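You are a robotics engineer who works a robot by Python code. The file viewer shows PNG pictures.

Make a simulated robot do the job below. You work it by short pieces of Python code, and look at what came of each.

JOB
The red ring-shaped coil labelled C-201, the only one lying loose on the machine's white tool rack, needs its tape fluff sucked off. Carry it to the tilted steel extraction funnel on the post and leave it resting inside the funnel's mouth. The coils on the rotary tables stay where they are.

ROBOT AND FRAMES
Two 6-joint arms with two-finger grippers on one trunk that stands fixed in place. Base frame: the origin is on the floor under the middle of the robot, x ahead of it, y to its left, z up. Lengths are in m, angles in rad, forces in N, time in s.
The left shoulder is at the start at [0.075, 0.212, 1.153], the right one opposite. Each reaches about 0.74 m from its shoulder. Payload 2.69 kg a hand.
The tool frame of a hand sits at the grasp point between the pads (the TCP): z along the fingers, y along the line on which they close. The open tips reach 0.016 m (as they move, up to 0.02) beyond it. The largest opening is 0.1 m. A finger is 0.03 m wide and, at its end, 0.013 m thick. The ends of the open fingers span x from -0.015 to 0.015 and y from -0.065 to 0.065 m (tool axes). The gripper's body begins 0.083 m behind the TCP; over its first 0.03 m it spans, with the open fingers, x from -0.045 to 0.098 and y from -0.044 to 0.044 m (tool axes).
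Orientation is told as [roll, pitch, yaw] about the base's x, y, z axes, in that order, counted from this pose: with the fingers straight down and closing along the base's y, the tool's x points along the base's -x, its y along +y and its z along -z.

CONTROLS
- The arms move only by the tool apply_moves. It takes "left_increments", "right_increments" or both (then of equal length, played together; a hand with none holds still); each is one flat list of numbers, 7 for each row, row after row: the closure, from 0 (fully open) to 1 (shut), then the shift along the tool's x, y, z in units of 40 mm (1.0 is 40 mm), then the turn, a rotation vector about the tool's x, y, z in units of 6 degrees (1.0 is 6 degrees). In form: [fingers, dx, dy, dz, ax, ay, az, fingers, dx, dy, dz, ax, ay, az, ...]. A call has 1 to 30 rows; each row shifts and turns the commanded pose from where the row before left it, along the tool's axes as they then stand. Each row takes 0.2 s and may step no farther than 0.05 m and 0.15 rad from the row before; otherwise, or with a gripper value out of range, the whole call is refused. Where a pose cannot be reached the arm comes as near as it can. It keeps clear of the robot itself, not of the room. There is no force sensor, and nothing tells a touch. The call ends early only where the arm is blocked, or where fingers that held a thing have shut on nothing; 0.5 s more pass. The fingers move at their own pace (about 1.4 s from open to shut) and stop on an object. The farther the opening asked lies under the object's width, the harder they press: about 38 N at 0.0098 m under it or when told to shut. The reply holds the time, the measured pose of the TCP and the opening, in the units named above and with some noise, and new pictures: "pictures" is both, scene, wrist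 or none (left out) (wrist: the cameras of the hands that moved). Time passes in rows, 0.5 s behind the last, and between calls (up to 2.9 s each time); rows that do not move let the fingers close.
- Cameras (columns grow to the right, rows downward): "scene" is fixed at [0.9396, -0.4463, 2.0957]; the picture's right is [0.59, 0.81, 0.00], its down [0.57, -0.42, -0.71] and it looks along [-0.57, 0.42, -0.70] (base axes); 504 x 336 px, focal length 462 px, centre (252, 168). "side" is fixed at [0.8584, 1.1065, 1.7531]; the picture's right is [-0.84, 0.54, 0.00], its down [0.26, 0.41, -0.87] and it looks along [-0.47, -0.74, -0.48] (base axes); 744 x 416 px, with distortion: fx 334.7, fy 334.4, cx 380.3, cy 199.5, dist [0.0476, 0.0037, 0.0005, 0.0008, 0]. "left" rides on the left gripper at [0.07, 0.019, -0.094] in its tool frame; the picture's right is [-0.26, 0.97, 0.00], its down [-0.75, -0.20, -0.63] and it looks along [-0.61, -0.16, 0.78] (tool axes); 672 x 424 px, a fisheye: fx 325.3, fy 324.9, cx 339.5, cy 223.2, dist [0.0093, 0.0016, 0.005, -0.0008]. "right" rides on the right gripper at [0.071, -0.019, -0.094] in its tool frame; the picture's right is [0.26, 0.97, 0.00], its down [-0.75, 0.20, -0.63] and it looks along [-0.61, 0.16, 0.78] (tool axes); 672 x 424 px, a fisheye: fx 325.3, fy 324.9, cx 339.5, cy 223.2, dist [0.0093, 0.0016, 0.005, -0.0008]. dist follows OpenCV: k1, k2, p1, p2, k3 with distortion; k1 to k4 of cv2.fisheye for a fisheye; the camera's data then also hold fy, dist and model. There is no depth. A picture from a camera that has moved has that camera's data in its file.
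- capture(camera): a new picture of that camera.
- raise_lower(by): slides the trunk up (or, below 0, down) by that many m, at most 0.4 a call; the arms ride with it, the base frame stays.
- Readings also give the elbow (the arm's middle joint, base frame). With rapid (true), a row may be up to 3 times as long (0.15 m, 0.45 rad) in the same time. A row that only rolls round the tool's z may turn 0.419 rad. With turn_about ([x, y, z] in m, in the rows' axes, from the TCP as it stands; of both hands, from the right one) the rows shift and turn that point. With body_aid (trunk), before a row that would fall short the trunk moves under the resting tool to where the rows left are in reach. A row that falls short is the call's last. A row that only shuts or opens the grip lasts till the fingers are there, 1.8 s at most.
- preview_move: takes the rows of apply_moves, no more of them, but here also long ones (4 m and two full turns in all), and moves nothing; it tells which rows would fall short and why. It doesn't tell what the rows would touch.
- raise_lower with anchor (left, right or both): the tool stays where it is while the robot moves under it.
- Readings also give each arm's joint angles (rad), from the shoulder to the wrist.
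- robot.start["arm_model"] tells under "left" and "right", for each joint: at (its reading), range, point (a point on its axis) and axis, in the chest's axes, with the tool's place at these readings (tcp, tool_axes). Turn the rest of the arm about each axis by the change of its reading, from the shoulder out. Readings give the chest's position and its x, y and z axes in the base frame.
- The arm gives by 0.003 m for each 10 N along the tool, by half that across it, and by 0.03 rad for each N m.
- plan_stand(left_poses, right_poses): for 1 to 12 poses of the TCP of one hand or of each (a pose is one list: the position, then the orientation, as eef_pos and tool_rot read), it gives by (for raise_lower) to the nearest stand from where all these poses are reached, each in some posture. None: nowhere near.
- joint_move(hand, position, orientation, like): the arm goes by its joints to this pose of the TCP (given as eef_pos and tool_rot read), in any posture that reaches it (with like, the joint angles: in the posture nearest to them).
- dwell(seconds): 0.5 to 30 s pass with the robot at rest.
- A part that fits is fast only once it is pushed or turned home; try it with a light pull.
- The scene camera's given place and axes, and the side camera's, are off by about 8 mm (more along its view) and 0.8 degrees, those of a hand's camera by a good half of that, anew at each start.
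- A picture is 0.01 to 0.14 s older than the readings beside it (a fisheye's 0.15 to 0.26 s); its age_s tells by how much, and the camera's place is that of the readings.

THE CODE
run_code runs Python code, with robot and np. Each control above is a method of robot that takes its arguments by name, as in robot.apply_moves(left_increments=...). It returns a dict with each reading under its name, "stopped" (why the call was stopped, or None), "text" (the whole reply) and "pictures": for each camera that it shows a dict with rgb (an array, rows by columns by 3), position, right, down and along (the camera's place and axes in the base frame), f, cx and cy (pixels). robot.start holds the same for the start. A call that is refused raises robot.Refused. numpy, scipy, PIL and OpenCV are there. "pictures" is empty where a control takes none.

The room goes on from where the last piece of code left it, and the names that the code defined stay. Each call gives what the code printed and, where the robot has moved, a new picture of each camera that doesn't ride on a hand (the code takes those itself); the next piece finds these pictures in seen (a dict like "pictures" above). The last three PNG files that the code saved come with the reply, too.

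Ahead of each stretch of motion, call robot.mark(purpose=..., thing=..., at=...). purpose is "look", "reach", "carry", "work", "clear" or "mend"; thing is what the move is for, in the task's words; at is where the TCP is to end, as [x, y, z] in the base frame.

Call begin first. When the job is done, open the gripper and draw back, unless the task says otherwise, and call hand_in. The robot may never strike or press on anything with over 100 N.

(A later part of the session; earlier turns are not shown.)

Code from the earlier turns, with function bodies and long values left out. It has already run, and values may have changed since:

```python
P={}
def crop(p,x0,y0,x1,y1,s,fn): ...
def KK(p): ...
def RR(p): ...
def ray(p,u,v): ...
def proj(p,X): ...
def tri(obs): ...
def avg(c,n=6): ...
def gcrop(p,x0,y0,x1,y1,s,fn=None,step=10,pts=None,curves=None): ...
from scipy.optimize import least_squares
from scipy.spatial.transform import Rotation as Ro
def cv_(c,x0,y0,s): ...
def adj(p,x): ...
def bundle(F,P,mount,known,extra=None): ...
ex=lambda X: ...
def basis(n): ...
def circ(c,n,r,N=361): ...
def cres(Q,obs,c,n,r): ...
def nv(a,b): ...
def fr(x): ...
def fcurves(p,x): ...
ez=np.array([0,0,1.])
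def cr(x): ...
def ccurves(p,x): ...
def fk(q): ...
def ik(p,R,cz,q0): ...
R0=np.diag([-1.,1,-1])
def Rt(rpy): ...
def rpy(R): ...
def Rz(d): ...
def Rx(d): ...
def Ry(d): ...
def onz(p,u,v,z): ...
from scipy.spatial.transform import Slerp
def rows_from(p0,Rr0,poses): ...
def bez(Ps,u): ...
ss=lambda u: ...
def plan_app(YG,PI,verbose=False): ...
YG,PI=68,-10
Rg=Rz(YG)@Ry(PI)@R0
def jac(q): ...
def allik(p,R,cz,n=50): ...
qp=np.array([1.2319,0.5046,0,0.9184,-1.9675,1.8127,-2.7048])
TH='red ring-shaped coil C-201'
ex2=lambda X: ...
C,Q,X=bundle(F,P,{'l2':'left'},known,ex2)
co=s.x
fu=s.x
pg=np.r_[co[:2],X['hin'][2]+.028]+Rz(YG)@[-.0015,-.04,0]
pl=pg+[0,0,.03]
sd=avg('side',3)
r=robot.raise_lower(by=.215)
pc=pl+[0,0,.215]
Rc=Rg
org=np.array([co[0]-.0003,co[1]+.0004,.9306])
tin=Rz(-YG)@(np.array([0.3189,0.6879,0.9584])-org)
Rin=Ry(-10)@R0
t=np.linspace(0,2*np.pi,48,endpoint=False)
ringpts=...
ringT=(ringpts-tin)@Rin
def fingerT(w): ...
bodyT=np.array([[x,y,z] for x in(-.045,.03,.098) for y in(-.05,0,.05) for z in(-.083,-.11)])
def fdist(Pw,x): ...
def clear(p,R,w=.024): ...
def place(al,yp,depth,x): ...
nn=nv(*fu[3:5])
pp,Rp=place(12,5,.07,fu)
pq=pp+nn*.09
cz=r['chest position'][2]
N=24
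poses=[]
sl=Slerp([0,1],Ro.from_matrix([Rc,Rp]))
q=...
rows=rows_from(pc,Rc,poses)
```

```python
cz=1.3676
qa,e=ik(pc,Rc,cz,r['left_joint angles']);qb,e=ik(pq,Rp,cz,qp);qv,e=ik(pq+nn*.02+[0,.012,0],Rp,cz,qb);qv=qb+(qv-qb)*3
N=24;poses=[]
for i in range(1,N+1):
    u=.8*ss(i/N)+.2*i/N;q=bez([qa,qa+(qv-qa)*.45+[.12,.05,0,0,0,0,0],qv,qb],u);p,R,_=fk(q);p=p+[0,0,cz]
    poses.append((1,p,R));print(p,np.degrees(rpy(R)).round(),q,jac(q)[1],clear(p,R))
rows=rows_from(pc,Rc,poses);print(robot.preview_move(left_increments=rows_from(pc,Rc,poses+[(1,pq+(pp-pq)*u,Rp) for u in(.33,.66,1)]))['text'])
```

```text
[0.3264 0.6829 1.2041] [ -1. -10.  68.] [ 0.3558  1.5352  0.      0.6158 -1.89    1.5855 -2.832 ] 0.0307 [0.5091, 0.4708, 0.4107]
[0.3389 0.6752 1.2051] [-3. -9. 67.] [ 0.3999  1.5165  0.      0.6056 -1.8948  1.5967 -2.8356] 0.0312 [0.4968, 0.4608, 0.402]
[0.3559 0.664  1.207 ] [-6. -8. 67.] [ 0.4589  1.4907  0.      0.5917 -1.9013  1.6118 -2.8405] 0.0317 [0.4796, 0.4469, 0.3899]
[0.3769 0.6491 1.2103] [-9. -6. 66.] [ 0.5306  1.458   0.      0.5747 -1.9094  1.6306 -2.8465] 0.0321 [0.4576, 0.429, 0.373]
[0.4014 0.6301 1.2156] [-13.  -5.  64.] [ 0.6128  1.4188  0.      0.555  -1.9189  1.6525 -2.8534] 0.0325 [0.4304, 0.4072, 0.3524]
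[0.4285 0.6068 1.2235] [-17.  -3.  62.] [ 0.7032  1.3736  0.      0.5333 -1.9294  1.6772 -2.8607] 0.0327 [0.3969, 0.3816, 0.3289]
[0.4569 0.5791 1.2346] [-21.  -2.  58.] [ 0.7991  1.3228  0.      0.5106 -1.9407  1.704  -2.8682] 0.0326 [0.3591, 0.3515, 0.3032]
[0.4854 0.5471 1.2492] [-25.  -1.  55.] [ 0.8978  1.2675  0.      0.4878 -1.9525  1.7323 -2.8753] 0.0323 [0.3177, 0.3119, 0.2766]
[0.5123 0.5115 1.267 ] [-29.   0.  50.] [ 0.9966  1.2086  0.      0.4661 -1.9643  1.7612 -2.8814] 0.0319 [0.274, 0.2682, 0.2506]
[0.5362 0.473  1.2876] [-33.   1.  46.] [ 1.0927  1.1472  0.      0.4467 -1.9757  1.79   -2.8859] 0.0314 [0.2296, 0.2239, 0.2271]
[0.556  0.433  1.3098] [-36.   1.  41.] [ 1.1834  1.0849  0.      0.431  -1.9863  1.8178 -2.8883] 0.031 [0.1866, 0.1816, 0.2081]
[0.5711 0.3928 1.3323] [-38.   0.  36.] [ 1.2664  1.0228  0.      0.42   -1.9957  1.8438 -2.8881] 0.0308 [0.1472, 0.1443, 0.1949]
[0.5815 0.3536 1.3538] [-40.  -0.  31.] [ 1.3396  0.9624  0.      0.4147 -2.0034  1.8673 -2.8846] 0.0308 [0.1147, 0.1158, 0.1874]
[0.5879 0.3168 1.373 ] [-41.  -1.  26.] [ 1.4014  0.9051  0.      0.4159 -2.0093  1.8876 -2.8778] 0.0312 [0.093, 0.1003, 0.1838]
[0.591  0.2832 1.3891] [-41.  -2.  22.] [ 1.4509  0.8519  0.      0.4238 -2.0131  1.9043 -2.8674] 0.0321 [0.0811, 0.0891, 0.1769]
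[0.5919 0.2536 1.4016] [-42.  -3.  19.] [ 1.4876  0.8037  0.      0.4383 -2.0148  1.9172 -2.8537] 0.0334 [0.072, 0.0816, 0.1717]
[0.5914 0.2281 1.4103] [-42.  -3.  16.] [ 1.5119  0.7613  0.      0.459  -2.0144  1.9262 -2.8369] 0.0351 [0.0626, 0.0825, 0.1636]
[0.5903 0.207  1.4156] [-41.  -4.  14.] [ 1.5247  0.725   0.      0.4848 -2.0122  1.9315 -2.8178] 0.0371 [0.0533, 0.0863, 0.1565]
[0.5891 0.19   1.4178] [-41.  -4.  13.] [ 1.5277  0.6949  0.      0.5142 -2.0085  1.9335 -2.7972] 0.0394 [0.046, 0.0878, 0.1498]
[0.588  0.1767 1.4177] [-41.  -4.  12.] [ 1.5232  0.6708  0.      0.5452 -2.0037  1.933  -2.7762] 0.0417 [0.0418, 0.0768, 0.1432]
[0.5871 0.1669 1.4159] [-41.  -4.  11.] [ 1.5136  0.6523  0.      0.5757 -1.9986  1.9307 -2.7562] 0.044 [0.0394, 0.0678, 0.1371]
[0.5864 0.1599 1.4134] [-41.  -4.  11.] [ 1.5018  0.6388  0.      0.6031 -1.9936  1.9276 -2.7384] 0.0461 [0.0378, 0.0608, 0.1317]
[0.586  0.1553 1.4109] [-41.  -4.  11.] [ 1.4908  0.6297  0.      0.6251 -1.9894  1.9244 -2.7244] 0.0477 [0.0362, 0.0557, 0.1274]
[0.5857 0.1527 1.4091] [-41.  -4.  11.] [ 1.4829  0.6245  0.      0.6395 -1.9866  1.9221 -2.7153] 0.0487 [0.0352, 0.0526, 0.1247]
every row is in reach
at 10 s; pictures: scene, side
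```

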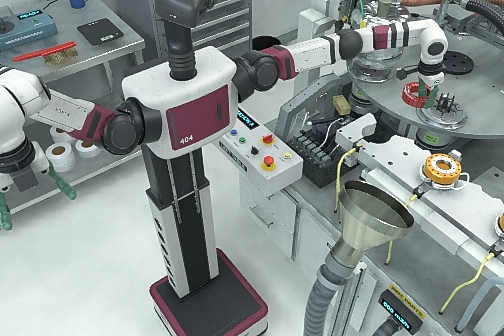

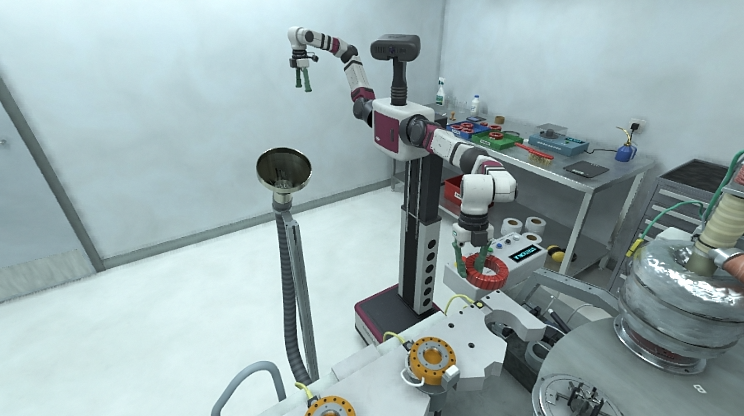

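```python
robot.mark(purpose='carry',thing=TH,at=[float(v) for v in pp])
r=robot.apply_moves(left_increments=rows);print(r['text']);print(pq,rpy(Rp))
P['l6']=avg('left');Q['l6']=adj(P['l6'],C['left'])
gcrop(P['l6'],0,0,672,424,2,'a.png',step=50,curves=fcurves(Q['l6'],fu)+ccurves(Q['l4'],co)[:1])
def heldcurves(p,r):
    R=Rt(r['left_tool_rot']);Rr=R@Rin.T;o=np.array(r['left_eef_pos'])-Rr@tin
    return [proj(p,circ(o+Rr[:,2]*z,Rr[:,2],.0525)) for z in(.002,.0285)]
sd=avg('side');gcrop(sd,235,105,345,215,8,'b.png',curves=fcurves(Q['side'],fu)[:1]+heldcurves(Q['side'],r))
sc=avg('scene');gcrop(sc,320,120,450,260,7,'c.png',curves=fcurves(Q['scene'],fu)[:1]+heldcurves(Q['scene'],r))
```

```text
time_s: 15.9
left_eef_pos: [0.5852, 0.1519, 1.4092]
left_tool_rot: [-0.717, -0.076, 0.186]
left_grip_width: 0.0232
left_joint angles: [1.482, 0.625, 0.0, 0.651, -1.983, 1.932, -2.707]
left_elbow: [0.3632, 0.2943, 1.4129]
right_eef_pos: [0.2812, -0.4323, 1.4558]
right_tool_rot: [-0.003, 0.002, 0.002]
right_grip_width: 0.0998
right_joint angles: [0.408, 2.381, 0.0, 1.723, 2.44, -1.847, 0.23]
right_elbow: [0.0475, -0.4114, 1.5755]
left joints allow a turn about the tool's z of: [0.175, -5.585]
trunk travel left (down, up): [-0.925, 0.015]
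chest position: [0.0009, 0.0008, 1.3678]
chest axes: [[1.0, 0.0, -0.0012], [0.0, 1.0, -0.0003], [0.0012, 0.0003, 1.0]]
[0.5857 0.1527 1.4091] [-0.7204 -0.078   0.1883]
at 16 s; pictures: scene, side, a.png, b.png, c.png
```

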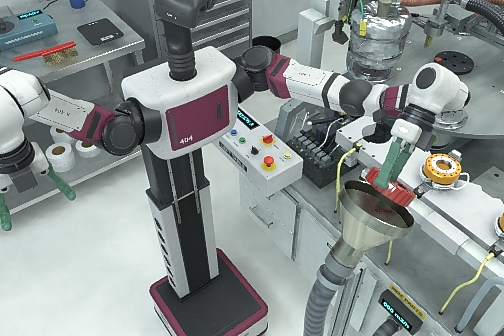

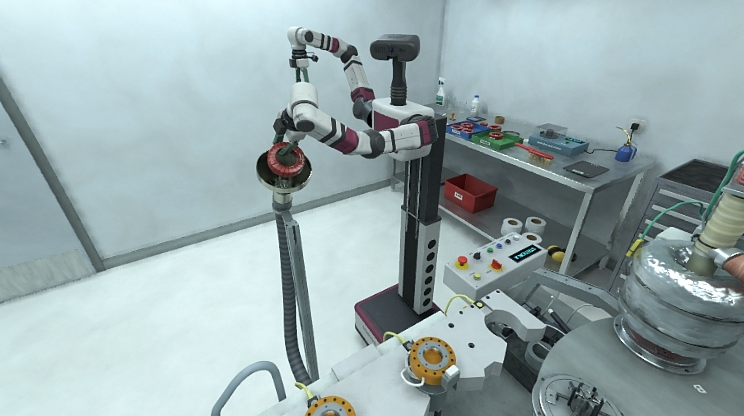

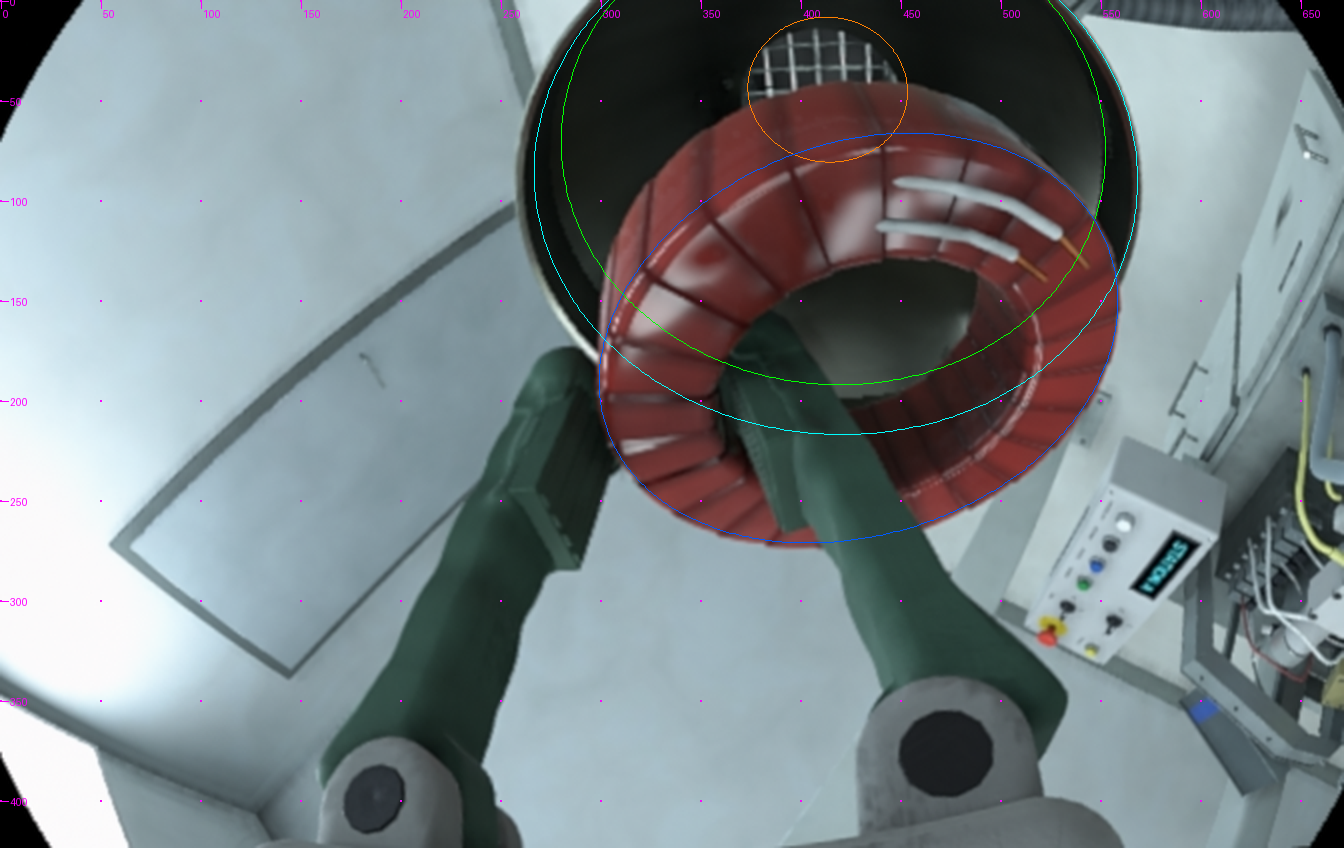

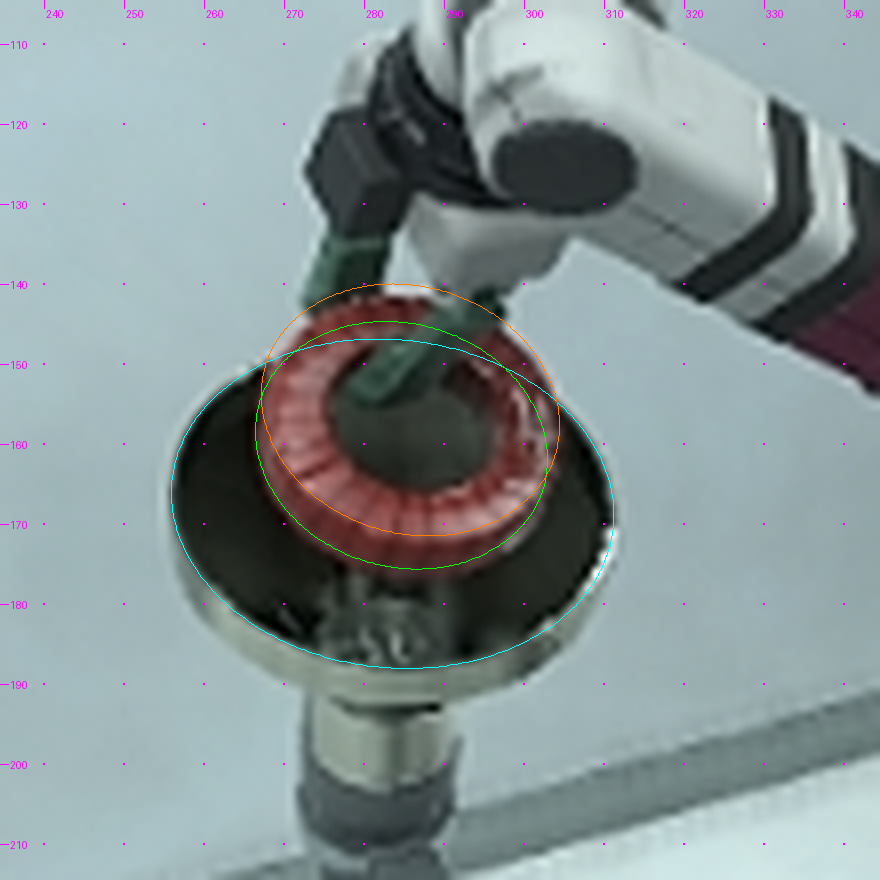

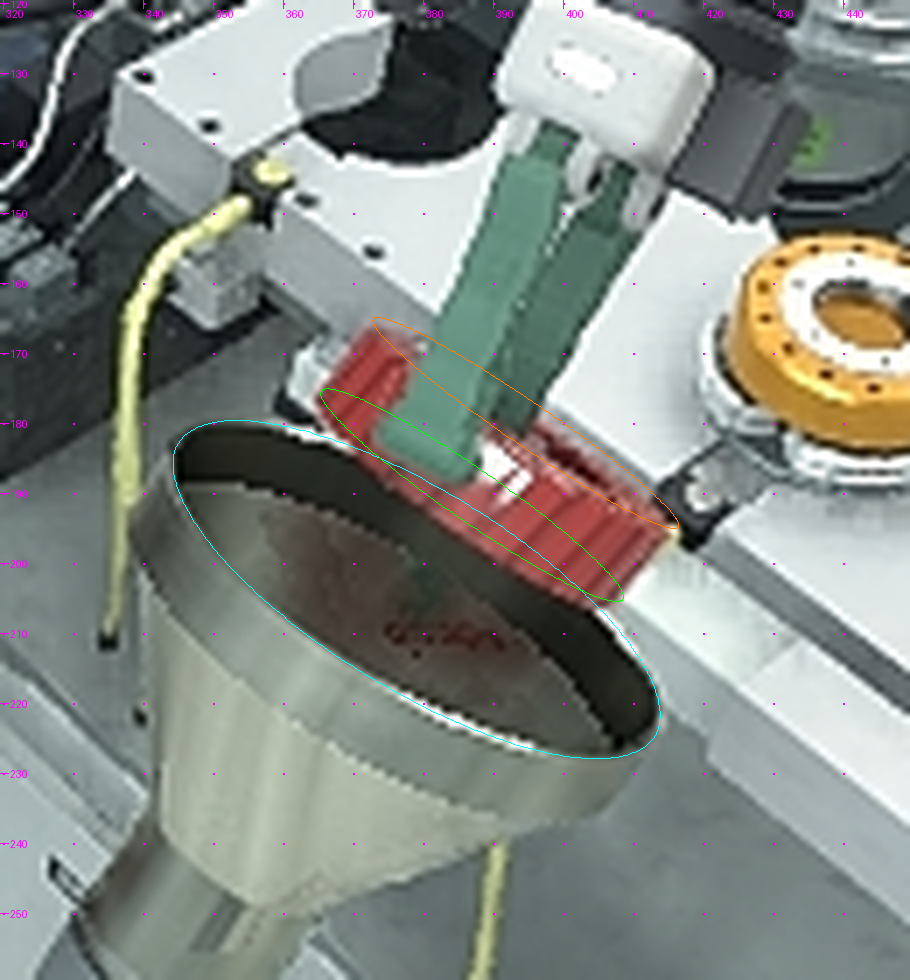

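```python
pb=dict(P['l6']);pb['rgb']=(255*(P['l6']['rgb']/255.)**.5).astype(np.uint8)
gcrop(pb,240,0,590,230,4,'a.png',step=50)
```

```text
at 16 s; pictures: a.png
```

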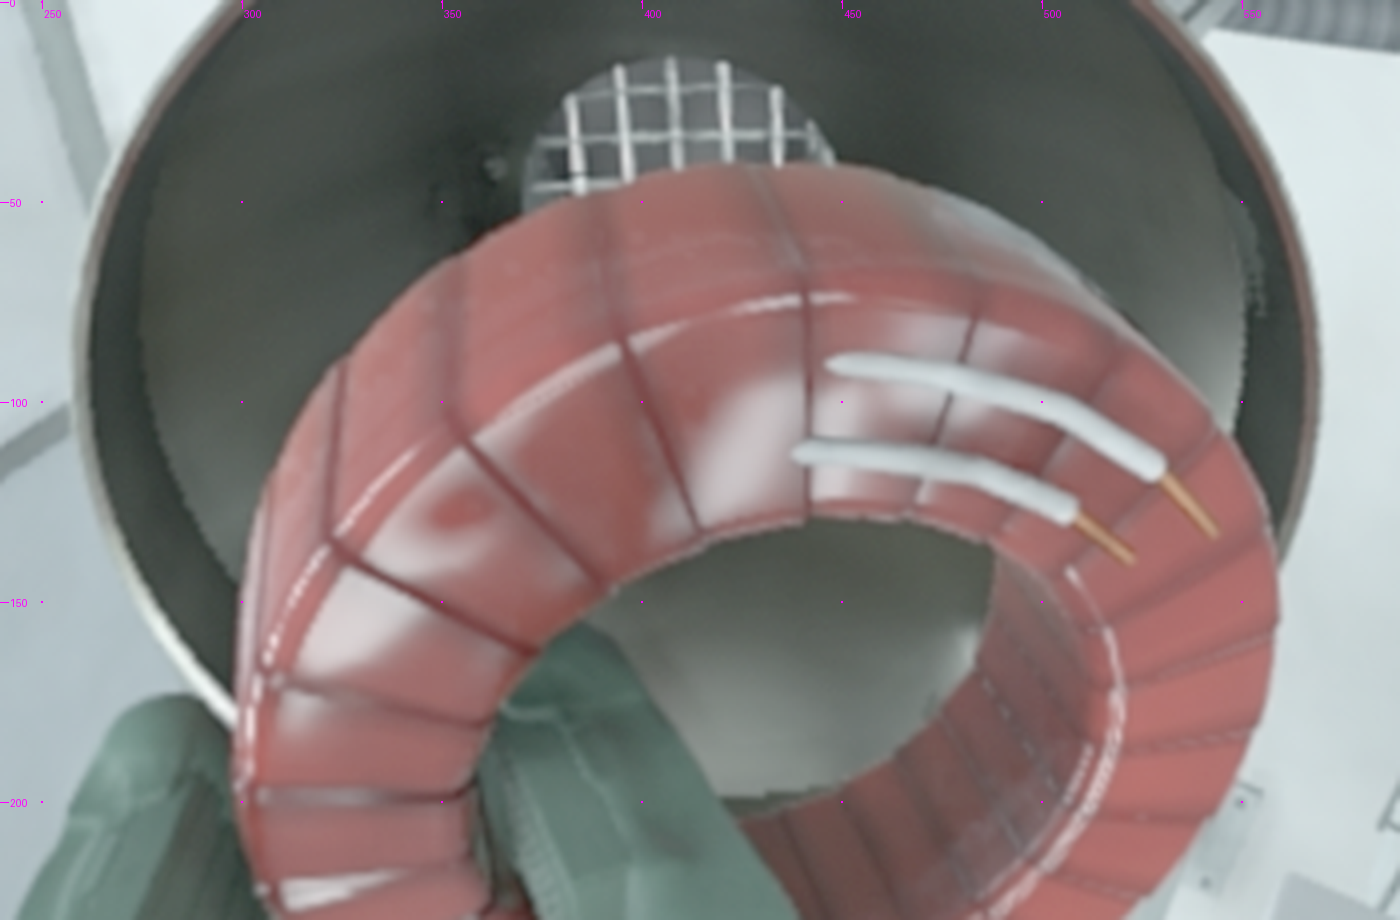

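```python
m6=cv_('l6',240,0,4)
rim6=[m6(*p) for p in [(232,4),(160,98),(105,215),(81,370),(100,505),(150,618),(215,700),(1148,6),(1235,120),(1292,250),(1313,390),(1300,500)]]
band6=[m6(*p) for p in [(150,200),(140,320),(160,445),(200,540),(1243,280),(1245,360),(1235,420),(750,797),(820,789)]]
neck6=[m6(*p) for p in [(523,200),(535,140),(570,95),(620,64),(672,56),(724,62),(778,87),(815,122),(836,160)]]
def fr2(x):
    n=nv(x[3],x[4]);c=x[:3];y=x[:9].copy();y[:3]+=x[9:]
    return list(np.array(fr(y))/.4)+list(np.array(cres(Q,rim6,c,n,x[5])+cres(Q,band6,c-n*x[6],n,x[5]-.001)+cres(Q,neck6,c-n*x[7],n,x[8]-.001))/.8)+list(x[9:]/.003)
s=least_squares(lambda z:fr2(z-1),np.r_[fu,0,0,0]+1,diff_step=2e-4);x=s.x-1;print(x,nv(*x[3:5]),np.std(s.fun))
fu_old=fu.copy();fu=x[:9];nn=nv(*fu[3:5])
gcrop(pb,240,0,590,230,4,'a.png',step=50,curves=fcurves(Q['l6'],fu))
for al in(10,12):
  for dp in (.069,.071): a,B=place(al,5,dp,fu);print(al,dp,a,rpy(B),clear(a,B),clear(a,B,.034))
```

```text
[ 0.5844  0.1493  1.3418  0.0072  0.5633  0.0811  0.0236  0.1066  0.0316
 -0.0011 -0.0008 -0.0068] [0.0063 0.4908 0.8713] 0.7539377421412046
10 0.069 [0.586  0.107  1.3363] [-0.6875 -0.0861  0.185 ] [0.0015, 0.0039, 0.0459] [0.0015, 0.0001, 0.0459]
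10 0.071 [0.586  0.106  1.3345] [-0.6875 -0.0861  0.185 ] [0.0005, 0.0028, 0.0446] [0.0005, -0.0009, 0.0446]
12 0.069 [0.5859 0.1098 1.3381] [-0.7222 -0.0822  0.1896] [0.0014, 0.0067, 0.0471] [0.0014, 0.0031, 0.0471]
12 0.071 [0.5859 0.1088 1.3363] [-0.7222 -0.0822  0.1896] [0.0004, 0.0057, 0.0458] [0.0004, 0.0021, 0.0458]
at 16 s; pictures: a.png
```

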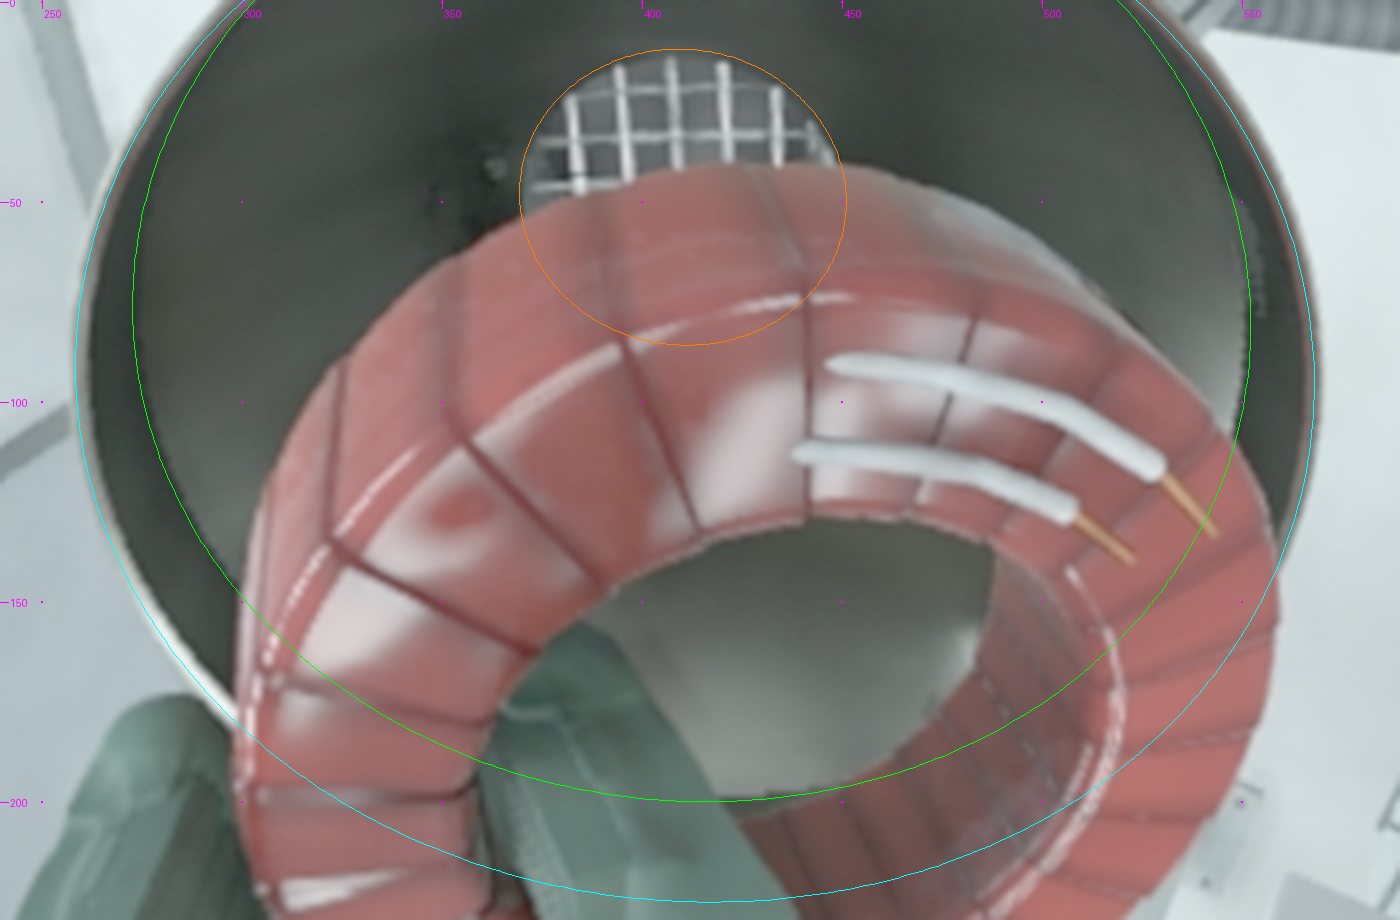

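```python
Rq=Rp.copy()
pp,Rp=place(11,5,.070,fu);sl=Slerp([0,1],Ro.from_matrix([Rq,Rp]))
N=9;poses=[]
for i in range(1,N+1):
    u=ss((i/N)**.8);poses.append((1,pq+(pp-pq)*u,sl(u).as_matrix()));print(clear(*poses[-1][1:]))
rows=rows_from(pq,Rq,poses);t_=robot.preview_move(left_increments=rows)['text'];print(t_)
if 'every row' in t_:
    robot.mark(purpose='carry',thing=TH,at=[float(v) for v in pp])
    r=robot.apply_moves(left_increments=rows);print(r['text']);print(pp,rpy(Rp))
    P['l7']=avg('left');Q['l7']=adj(P['l7'],C['left'])
    pb=dict(P['l7']);pb['rgb']=(255*(P['l7']['rgb']/255.)**.6).astype(np.uint8)
    gcrop(pb,0,0,672,424,2,'a.png',step=50,curves=fcurves(Q['l7'],fu)+ccurves(Q['l4'],co)[:1])
    sd=avg('side');gcrop(sd,235,105,345,215,8,'b.png')
    sc=avg('scene');gcrop(sc,320,120,450,260,7,'c.png')
```

```text
[0.0266, 0.0417, 0.1132]
[0.0248, 0.0315, 0.1022]
[0.0226, 0.0218, 0.0898]
[0.0199, 0.018, 0.0774]
[0.0138, 0.017, 0.0664]
[0.0086, 0.0135, 0.0574]
[0.0045, 0.0088, 0.0509]
[0.0019, 0.0058, 0.0471]
[0.0009, 0.0048, 0.0458]
every row is in reach
time_s: 18.3
left_eef_pos: [0.5841, 0.1071, 1.3351]
left_tool_rot: [-0.706, -0.084, 0.184]
left_grip_width: 0.0232
left_joint angles: [1.278, 0.503, 0.0, 0.909, -2.012, 1.843, -2.606]
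left_elbow: [0.3636, 0.2799, 1.3433]
right_eef_pos: [0.2811, -0.4326, 1.4558]
right_tool_rot: [-0.003, 0.002, 0.002]
right_grip_width: 0.0998
right_joint angles: [0.408, 2.381, 0.0, 1.723, 2.44, -1.847, 0.23]
right_elbow: [0.0475, -0.4114, 1.5755]
left joints allow a turn about the tool's z of: [0.349, -5.585]
trunk travel left (down, up): [-0.925, 0.015]
chest position: [0.0008, 0.0005, 1.3678]
chest axes: [[1.0, 0.0, -0.0011], [0.0, 1.0, -0.0001], [0.0011, 0.0001, 1.0]]
[0.5859 0.1079 1.3363] [-0.7049 -0.0842  0.1873]
at 18 s; pictures: scene, side, a.png, b.png, c.png
```

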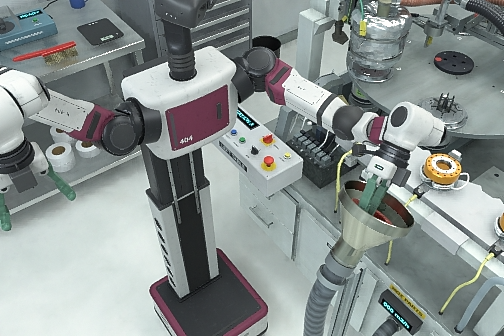

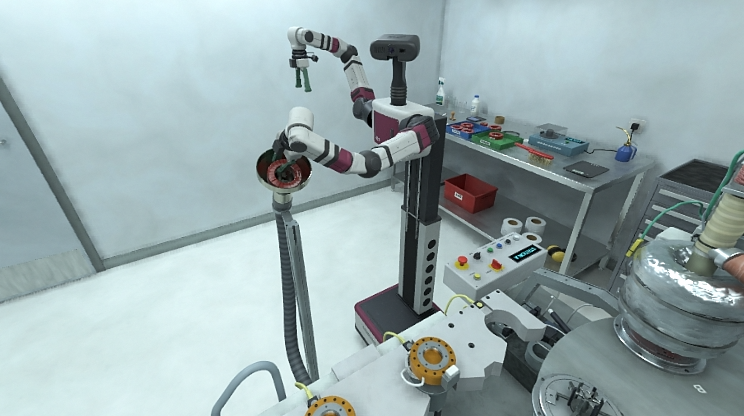

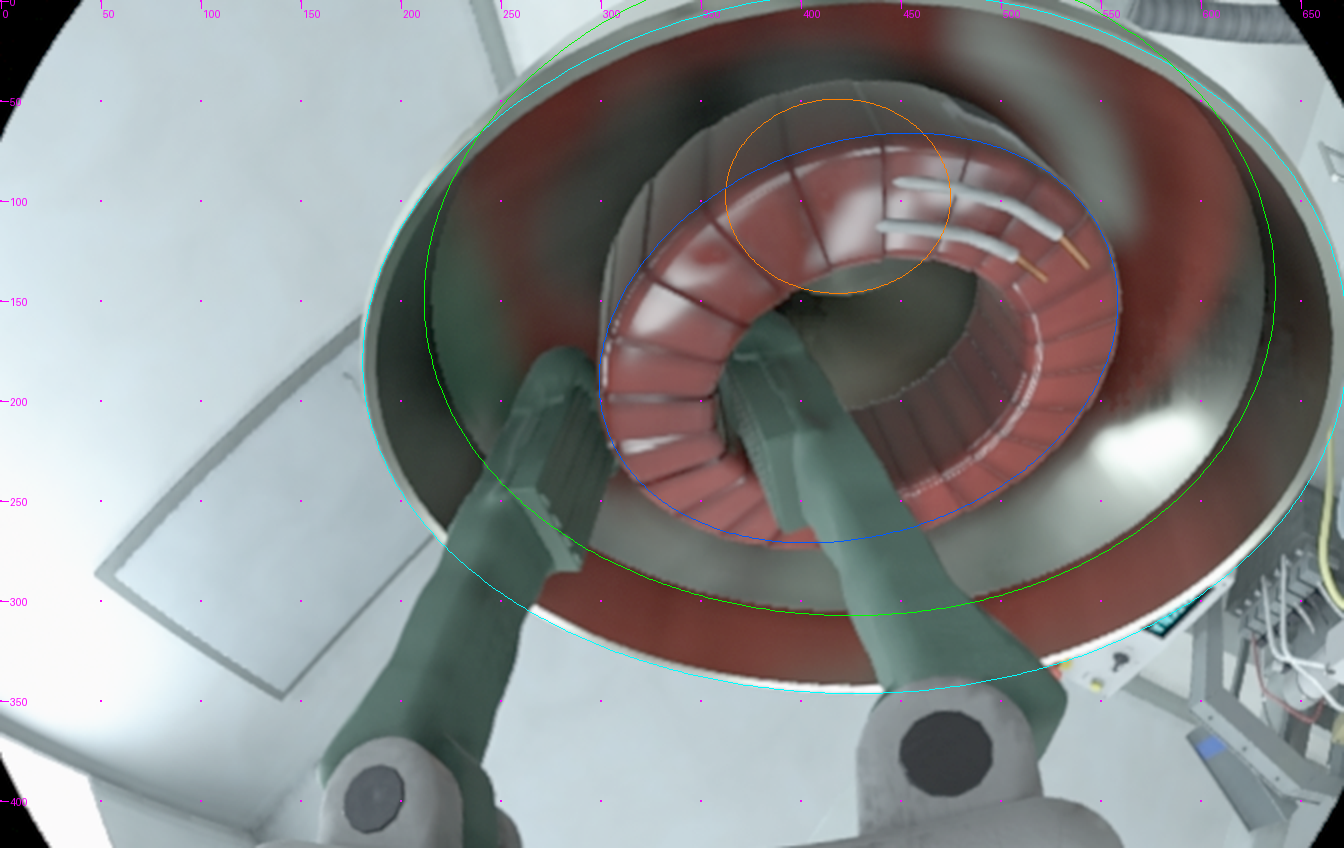

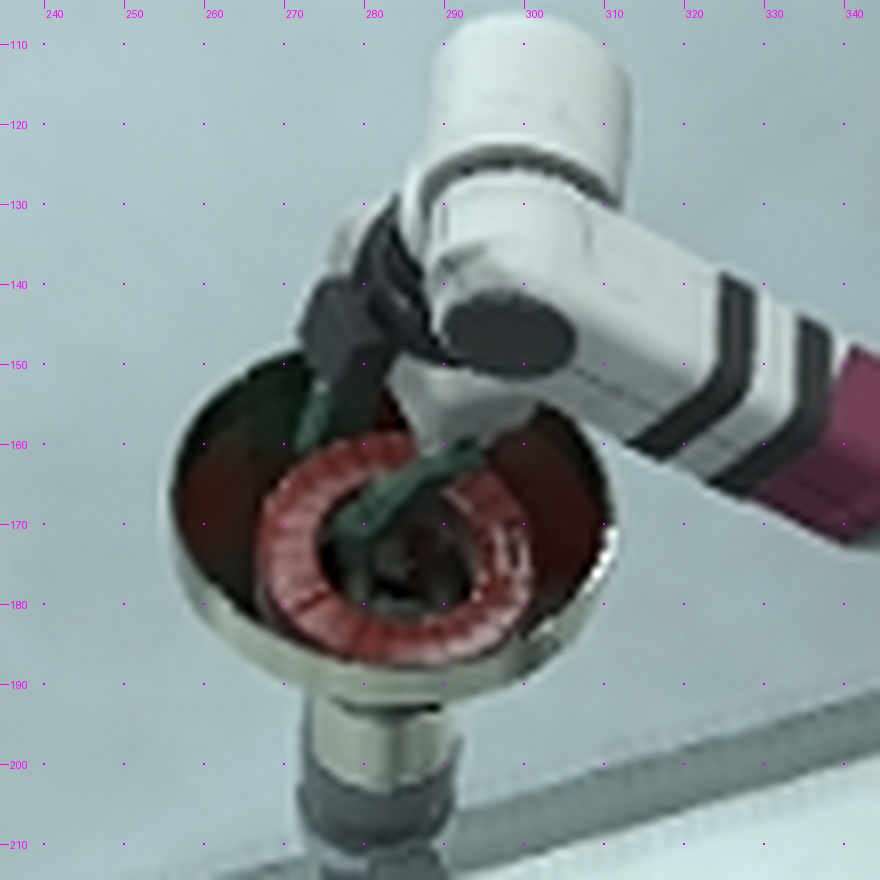

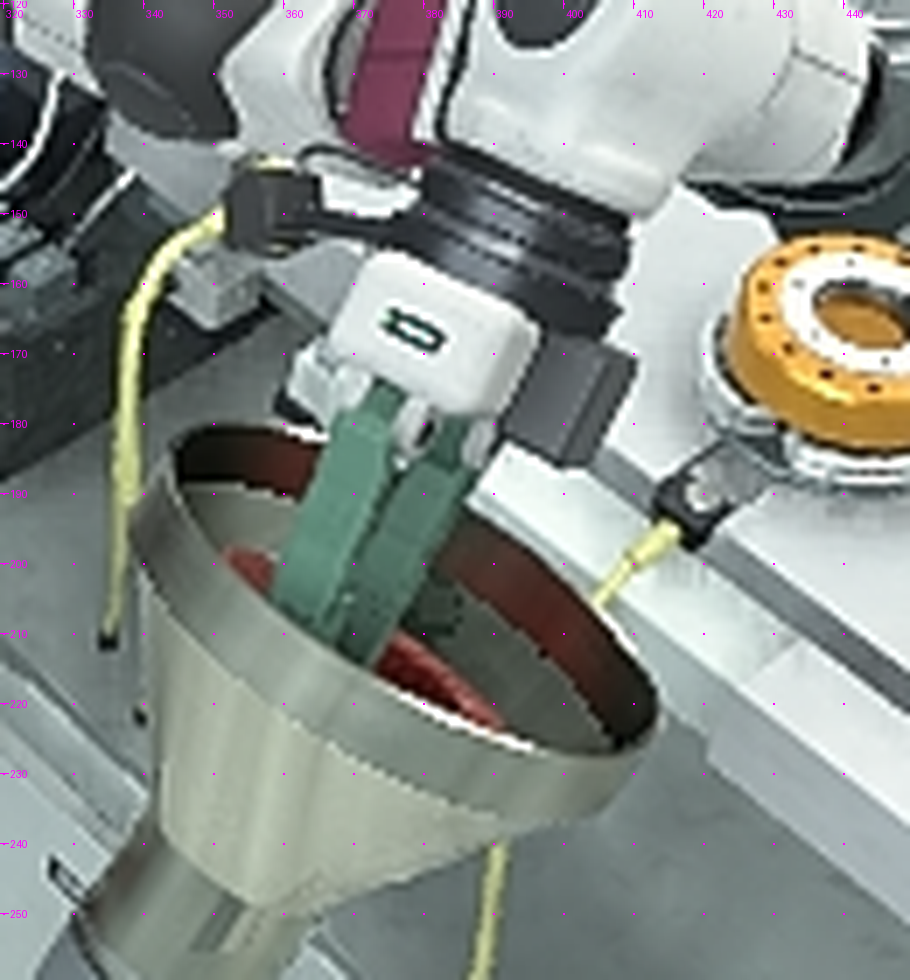

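```python
pend=np.array([.50,.235,1.44])
robot.mark(purpose='clear',thing=TH,at=[float(v) for v in pend])
r=robot.apply_moves(left_increments=[.69,0,0,0,0,0,0]);print(r['text'])
P['l8']=avg('left');Q['l8']=adj(P['l8'],C['left'])
pb=dict(P['l8']);pb['rgb']=(255*(P['l8']['rgb']/255.)**.6).astype(np.uint8)
def seatc(p,d=.07): return [proj(p,circ(fu[:3]-nn*(d-z),nn,.0525)) for z in(.002,.0285)]
gcrop(pb,0,0,672,424,2,'a.png',step=50,curves=seatc(Q['l8']))
sd=avg('side');gcrop(sd,235,105,345,215,8,'b.png')
sc=avg('scene');gcrop(sc,320,120,450,260,7,'c.png')
```

```text
time_s: 20.1
left_eef_pos: [0.5846, 0.107, 1.3346]
left_tool_rot: [-0.706, -0.082, 0.184]
left_grip_width: 0.0313
left_joint angles: [1.279, 0.501, 0.0, 0.897, -2.014, 1.84, -2.613]
left_elbow: [0.3677, 0.2801, 1.3447]
right_eef_pos: [0.2787, -0.4326, 1.4559]
right_tool_rot: [-0.003, 0.0, 0.002]
right_grip_width: 0.0998
right_joint angles: [0.41, 2.381, 0.0, 1.723, 2.44, -1.847, 0.232]
right_elbow: [0.0475, -0.4114, 1.5755]
left joints allow a turn about the tool's z of: [0.349, -5.585]
trunk travel left (down, up): [-0.925, 0.015]
chest position: [-0.0001, -0.0005, 1.3676]
chest axes: [[1.0, 0.0, -0.0003], [0.0, 1.0, 0.0], [0.0003, 0.0, 1.0]]
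at 20 s; pictures: scene, side, a.png, b.png, c.png
```

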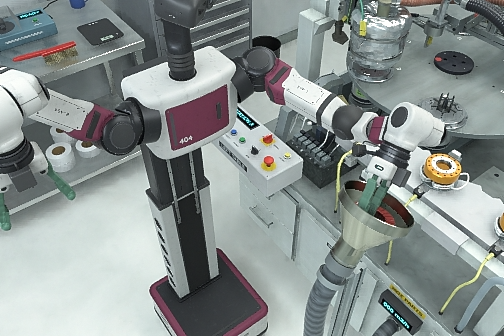

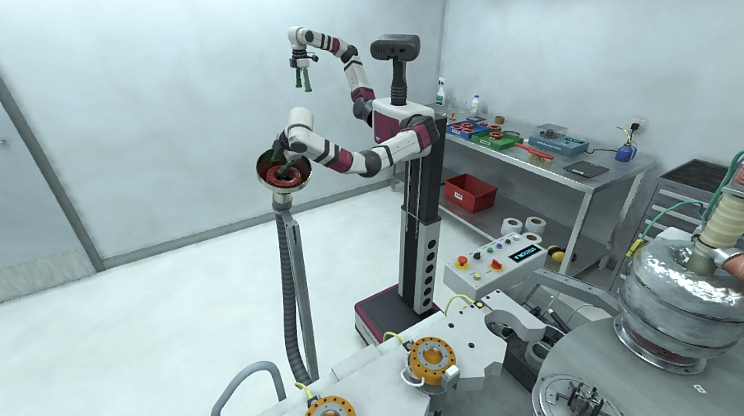

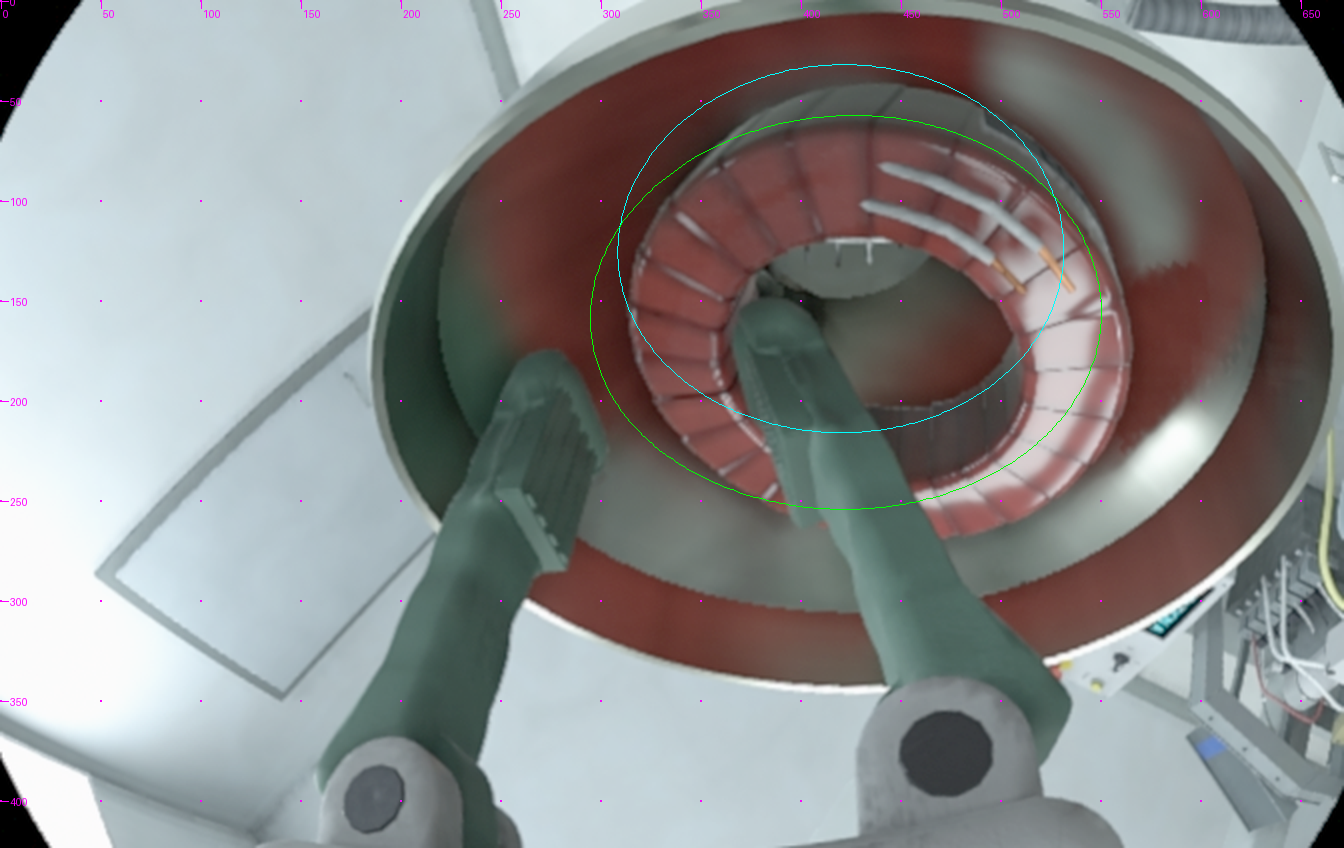

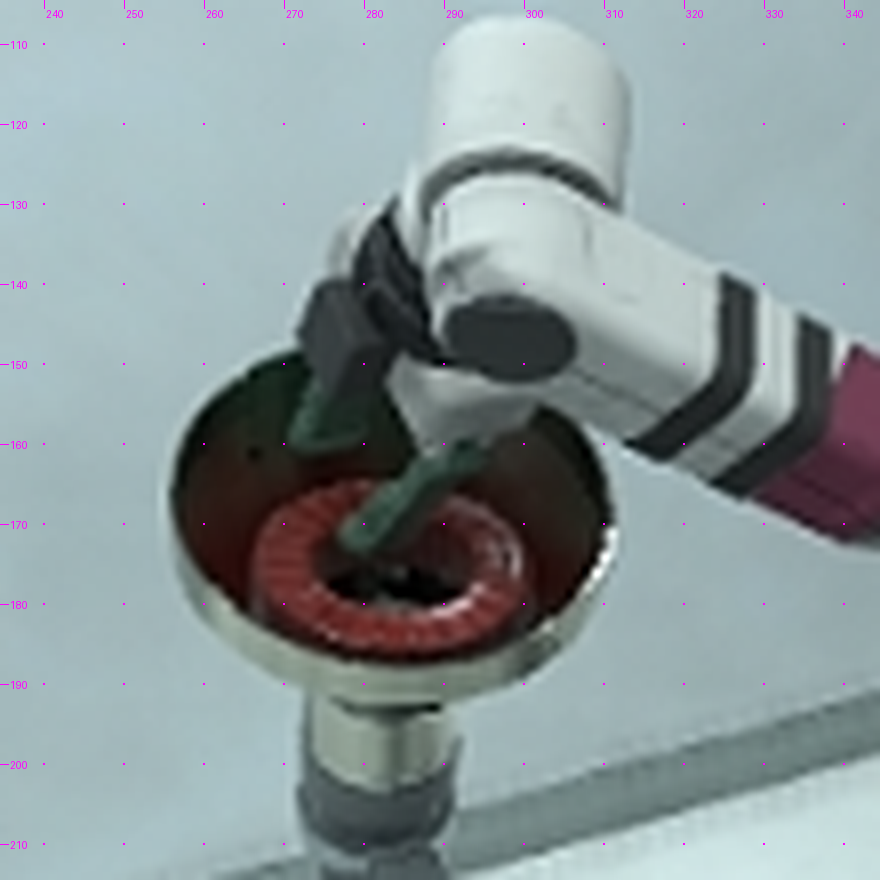

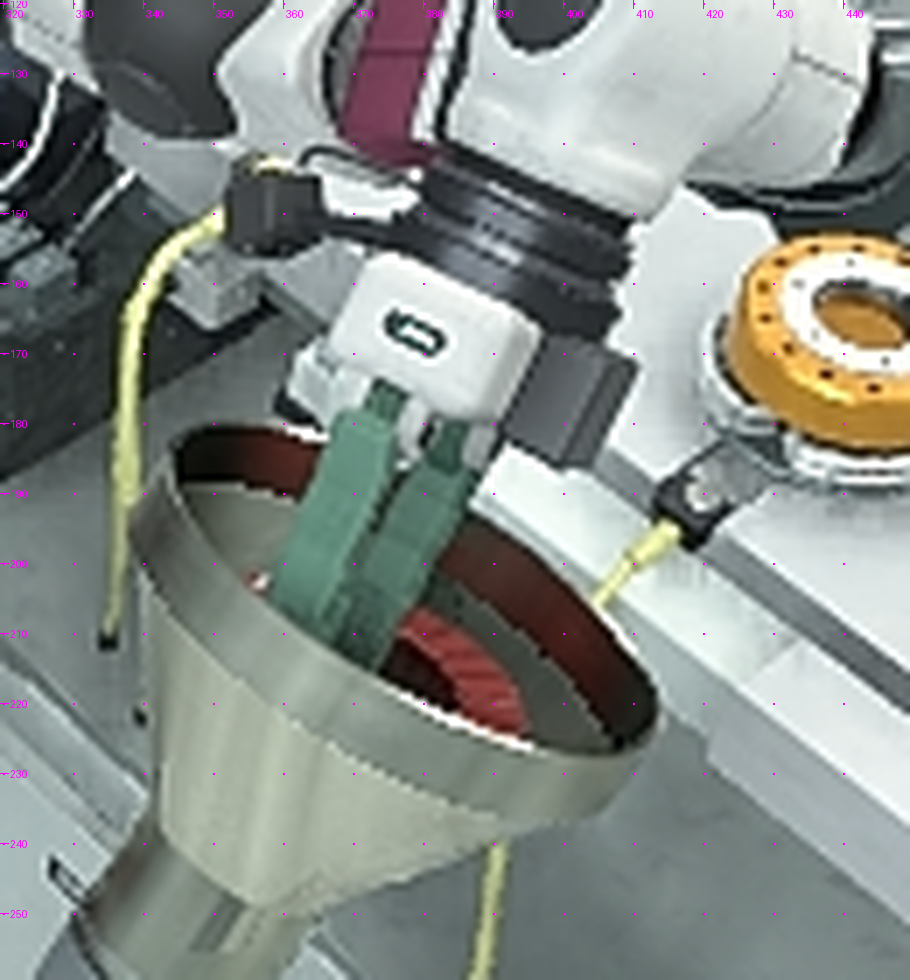

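```python
pend=np.array([.545,.255,1.44]);Re=Rx(-10)@Ry(-6)@Rp
sl=Slerp([0,1],Ro.from_matrix([Rp,Re]));N=12;poses=[];q=np.array(r['left_joint angles'])
for i in range(1,N+1):
    u=ss(i/N);p=bez([pp,pp-Rp[:,2]*.11,pend],u);R=sl(u**1.5).as_matrix();g=.69 if i<6 else 0
    poses.append((g,p,R));q,e=ik(p,R,cz,q);print(p,q,round(e,4),clear(p,R,.1*(1-g))[1:])
rows=rows_from(pp,Rp,poses);print(robot.preview_move(left_increments=rows)['text'])
```

```text
[0.5851 0.1106 1.3396] [ 1.2839  0.5094  0.      0.8943 -2.0101  1.8429 -2.6137] 0.0 [0.0049, 0.0492]
[0.5829 0.1181 1.3483] [ 1.2951  0.5316  0.      0.8912 -1.9919  1.8578 -2.613 ] 0.0 [0.0124, 0.0589]
[0.5796 0.1296 1.3609] [ 1.3093  0.5653  0.      0.886  -1.9629  1.8767 -2.6141] 0.0 [0.0189, 0.0733]
[0.5754 0.1442 1.3753] [ 1.3238  0.6076  0.      0.8779 -1.9251  1.896  -2.6188] 0.0 [0.0254, 0.0906]
[0.5707 0.161  1.3902] [ 1.3361  0.6556  0.      0.8663 -1.8812  1.9128 -2.6287] 0.0 [0.0428, 0.1098]
[0.5656 0.179  1.404 ] [ 1.3443  0.7061  0.      0.8513 -1.8339  1.9258 -2.6442] 0.0 [0.0368, 0.1293]
[0.5605 0.1974 1.4158] [ 1.3476  0.756   0.      0.8336 -1.7859  1.9347 -2.6647] 0.0 [0.0497, 0.1477]
[0.5557 0.215  1.4253] [ 1.3463  0.8025  0.      0.8143 -1.74    1.9401 -2.6887] 0.0 [0.064, 0.1643]
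[0.5515 0.2307 1.4321] [ 1.3414  0.8428  0.      0.7952 -1.6989  1.9427 -2.7137] 0.0 [0.0769, 0.1783]
[0.5481 0.2434 1.4367] [ 1.3352  0.8743  0.      0.7783 -1.6657  1.9438 -2.7362] 0.0 [0.0872, 0.189]
[0.5458 0.2519 1.4392] [ 1.3299  0.8949  0.      0.7661 -1.6435  1.9441 -2.7526] 0.0 [0.094, 0.1959]
[0.545 0.255 1.44 ] [ 1.3278  0.9022  0.      0.7616 -1.6354  1.9441 -2.7587] 0.0 [0.0964, 0.1984]
every row is in reach
at 20 s; pictures: scene, side
```

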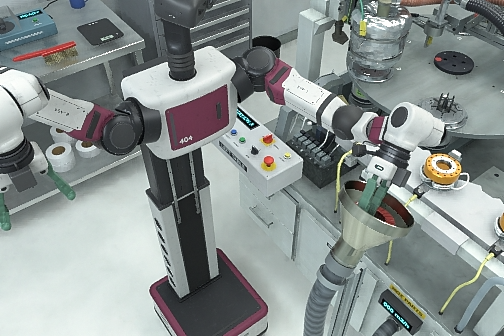

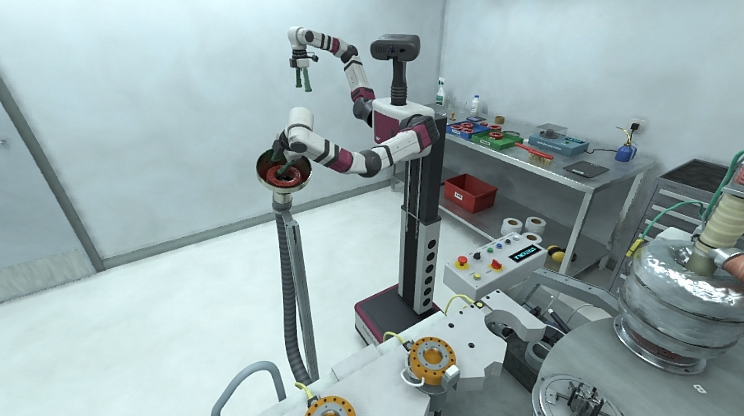

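```python
robot.mark(purpose='clear',thing=TH,at=[float(v) for v in pend])
r=robot.apply_moves(left_increments=rows);print(r['text'])
P['l9']=avg('left');Q['l9']=adj(P['l9'],C['left'])
m8=cv_('l8',0,0,2)
o8=[m8(*p) for p in [(630,320),(645,385),(690,450),(760,503),(950,537),(1040,506),(1105,440),(1131,350),(650,240)]]
i8=[m8(*p) for p in [(860,238),(790,252),(745,282),(940,255),(995,295)]];b8=[m8(*p) for p in [(890,85),(810,97),(970,100),(1050,160)]];ib8=[m8(*p) for p in [(900,409),(960,398),(1005,365)]]
def r8(x):
    x=x-1;n8=nv(x[3],x[4]);return cres(Q,o8,x[:3]+n8*.012,n8,.0525)+cres(Q,i8,x[:3]+n8*.013,n8,.0317)+cres(Q,b8,x[:3]-n8*.012,n8,.052)+cres(Q,ib8,x[:3]-n8*.013,n8,.0317)
x8=least_squares(r8,np.r_[fu[:3]-nn*.055,0,.4]+1,diff_step=2e-4).x-1;n8=nv(*x8[3:]);d=x8[:3]-fu[:3]
print('coil',x8[:3],'depth',-d@nn,'off axis',np.linalg.norm(d-(d@nn)*nn),'tilt to axis',np.degrees(np.arccos(n8@nn)))
pb=dict(P['l9']);pb['rgb']=(255*(P['l9']['rgb']/255.)**.6).astype(np.uint8)
gcrop(pb,0,0,672,424,2,'a.png',step=50,curves=[proj(Q['l9'],circ(x8[:3]+n8*.012,n8,rr)) for rr in(.0525,.0317)])
sd=avg('side');gcrop(sd,235,105,345,215,8,'b.png')
sc=avg('scene');gcrop(sc,320,120,450,260,7,'c.png')
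```

```text
time_s: 22.7
left_eef_pos: [0.5448, 0.2553, 1.4411]
left_tool_rot: [-0.897, -0.151, 0.221]
left_grip_width: 0.1002
left_joint angles: [1.325, 0.904, 0.0, 0.771, -1.634, 1.944, -2.751]
left_elbow: [0.3246, 0.3716, 1.4016]
right_eef_pos: [0.2784, -0.4323, 1.4561]
right_tool_rot: [-0.003, 0.0, 0.002]
right_grip_width: 0.0998
right_joint angles: [0.41, 2.381, 0.0, 1.723, 2.44, -1.847, 0.232]
right_elbow: [0.0475, -0.4114, 1.5755]
left joints allow a turn about the tool's z of: [0.175, -5.76]
trunk travel left (down, up): [-0.925, 0.015]
chest position: [-0.0004, -0.0003, 1.3676]
chest axes: [[1.0, 0.0, -0.0001], [0.0, 1.0, -0.0002], [0.0001, 0.0002, 1.0]]
coil [0.5872 0.1302 1.2934] depth 0.05152308067368083 off axis 0.007681344874589218 tilt to axis 11.87666483879651
at 23 s; pictures: scene, side, a.png, b.png, c.png
```

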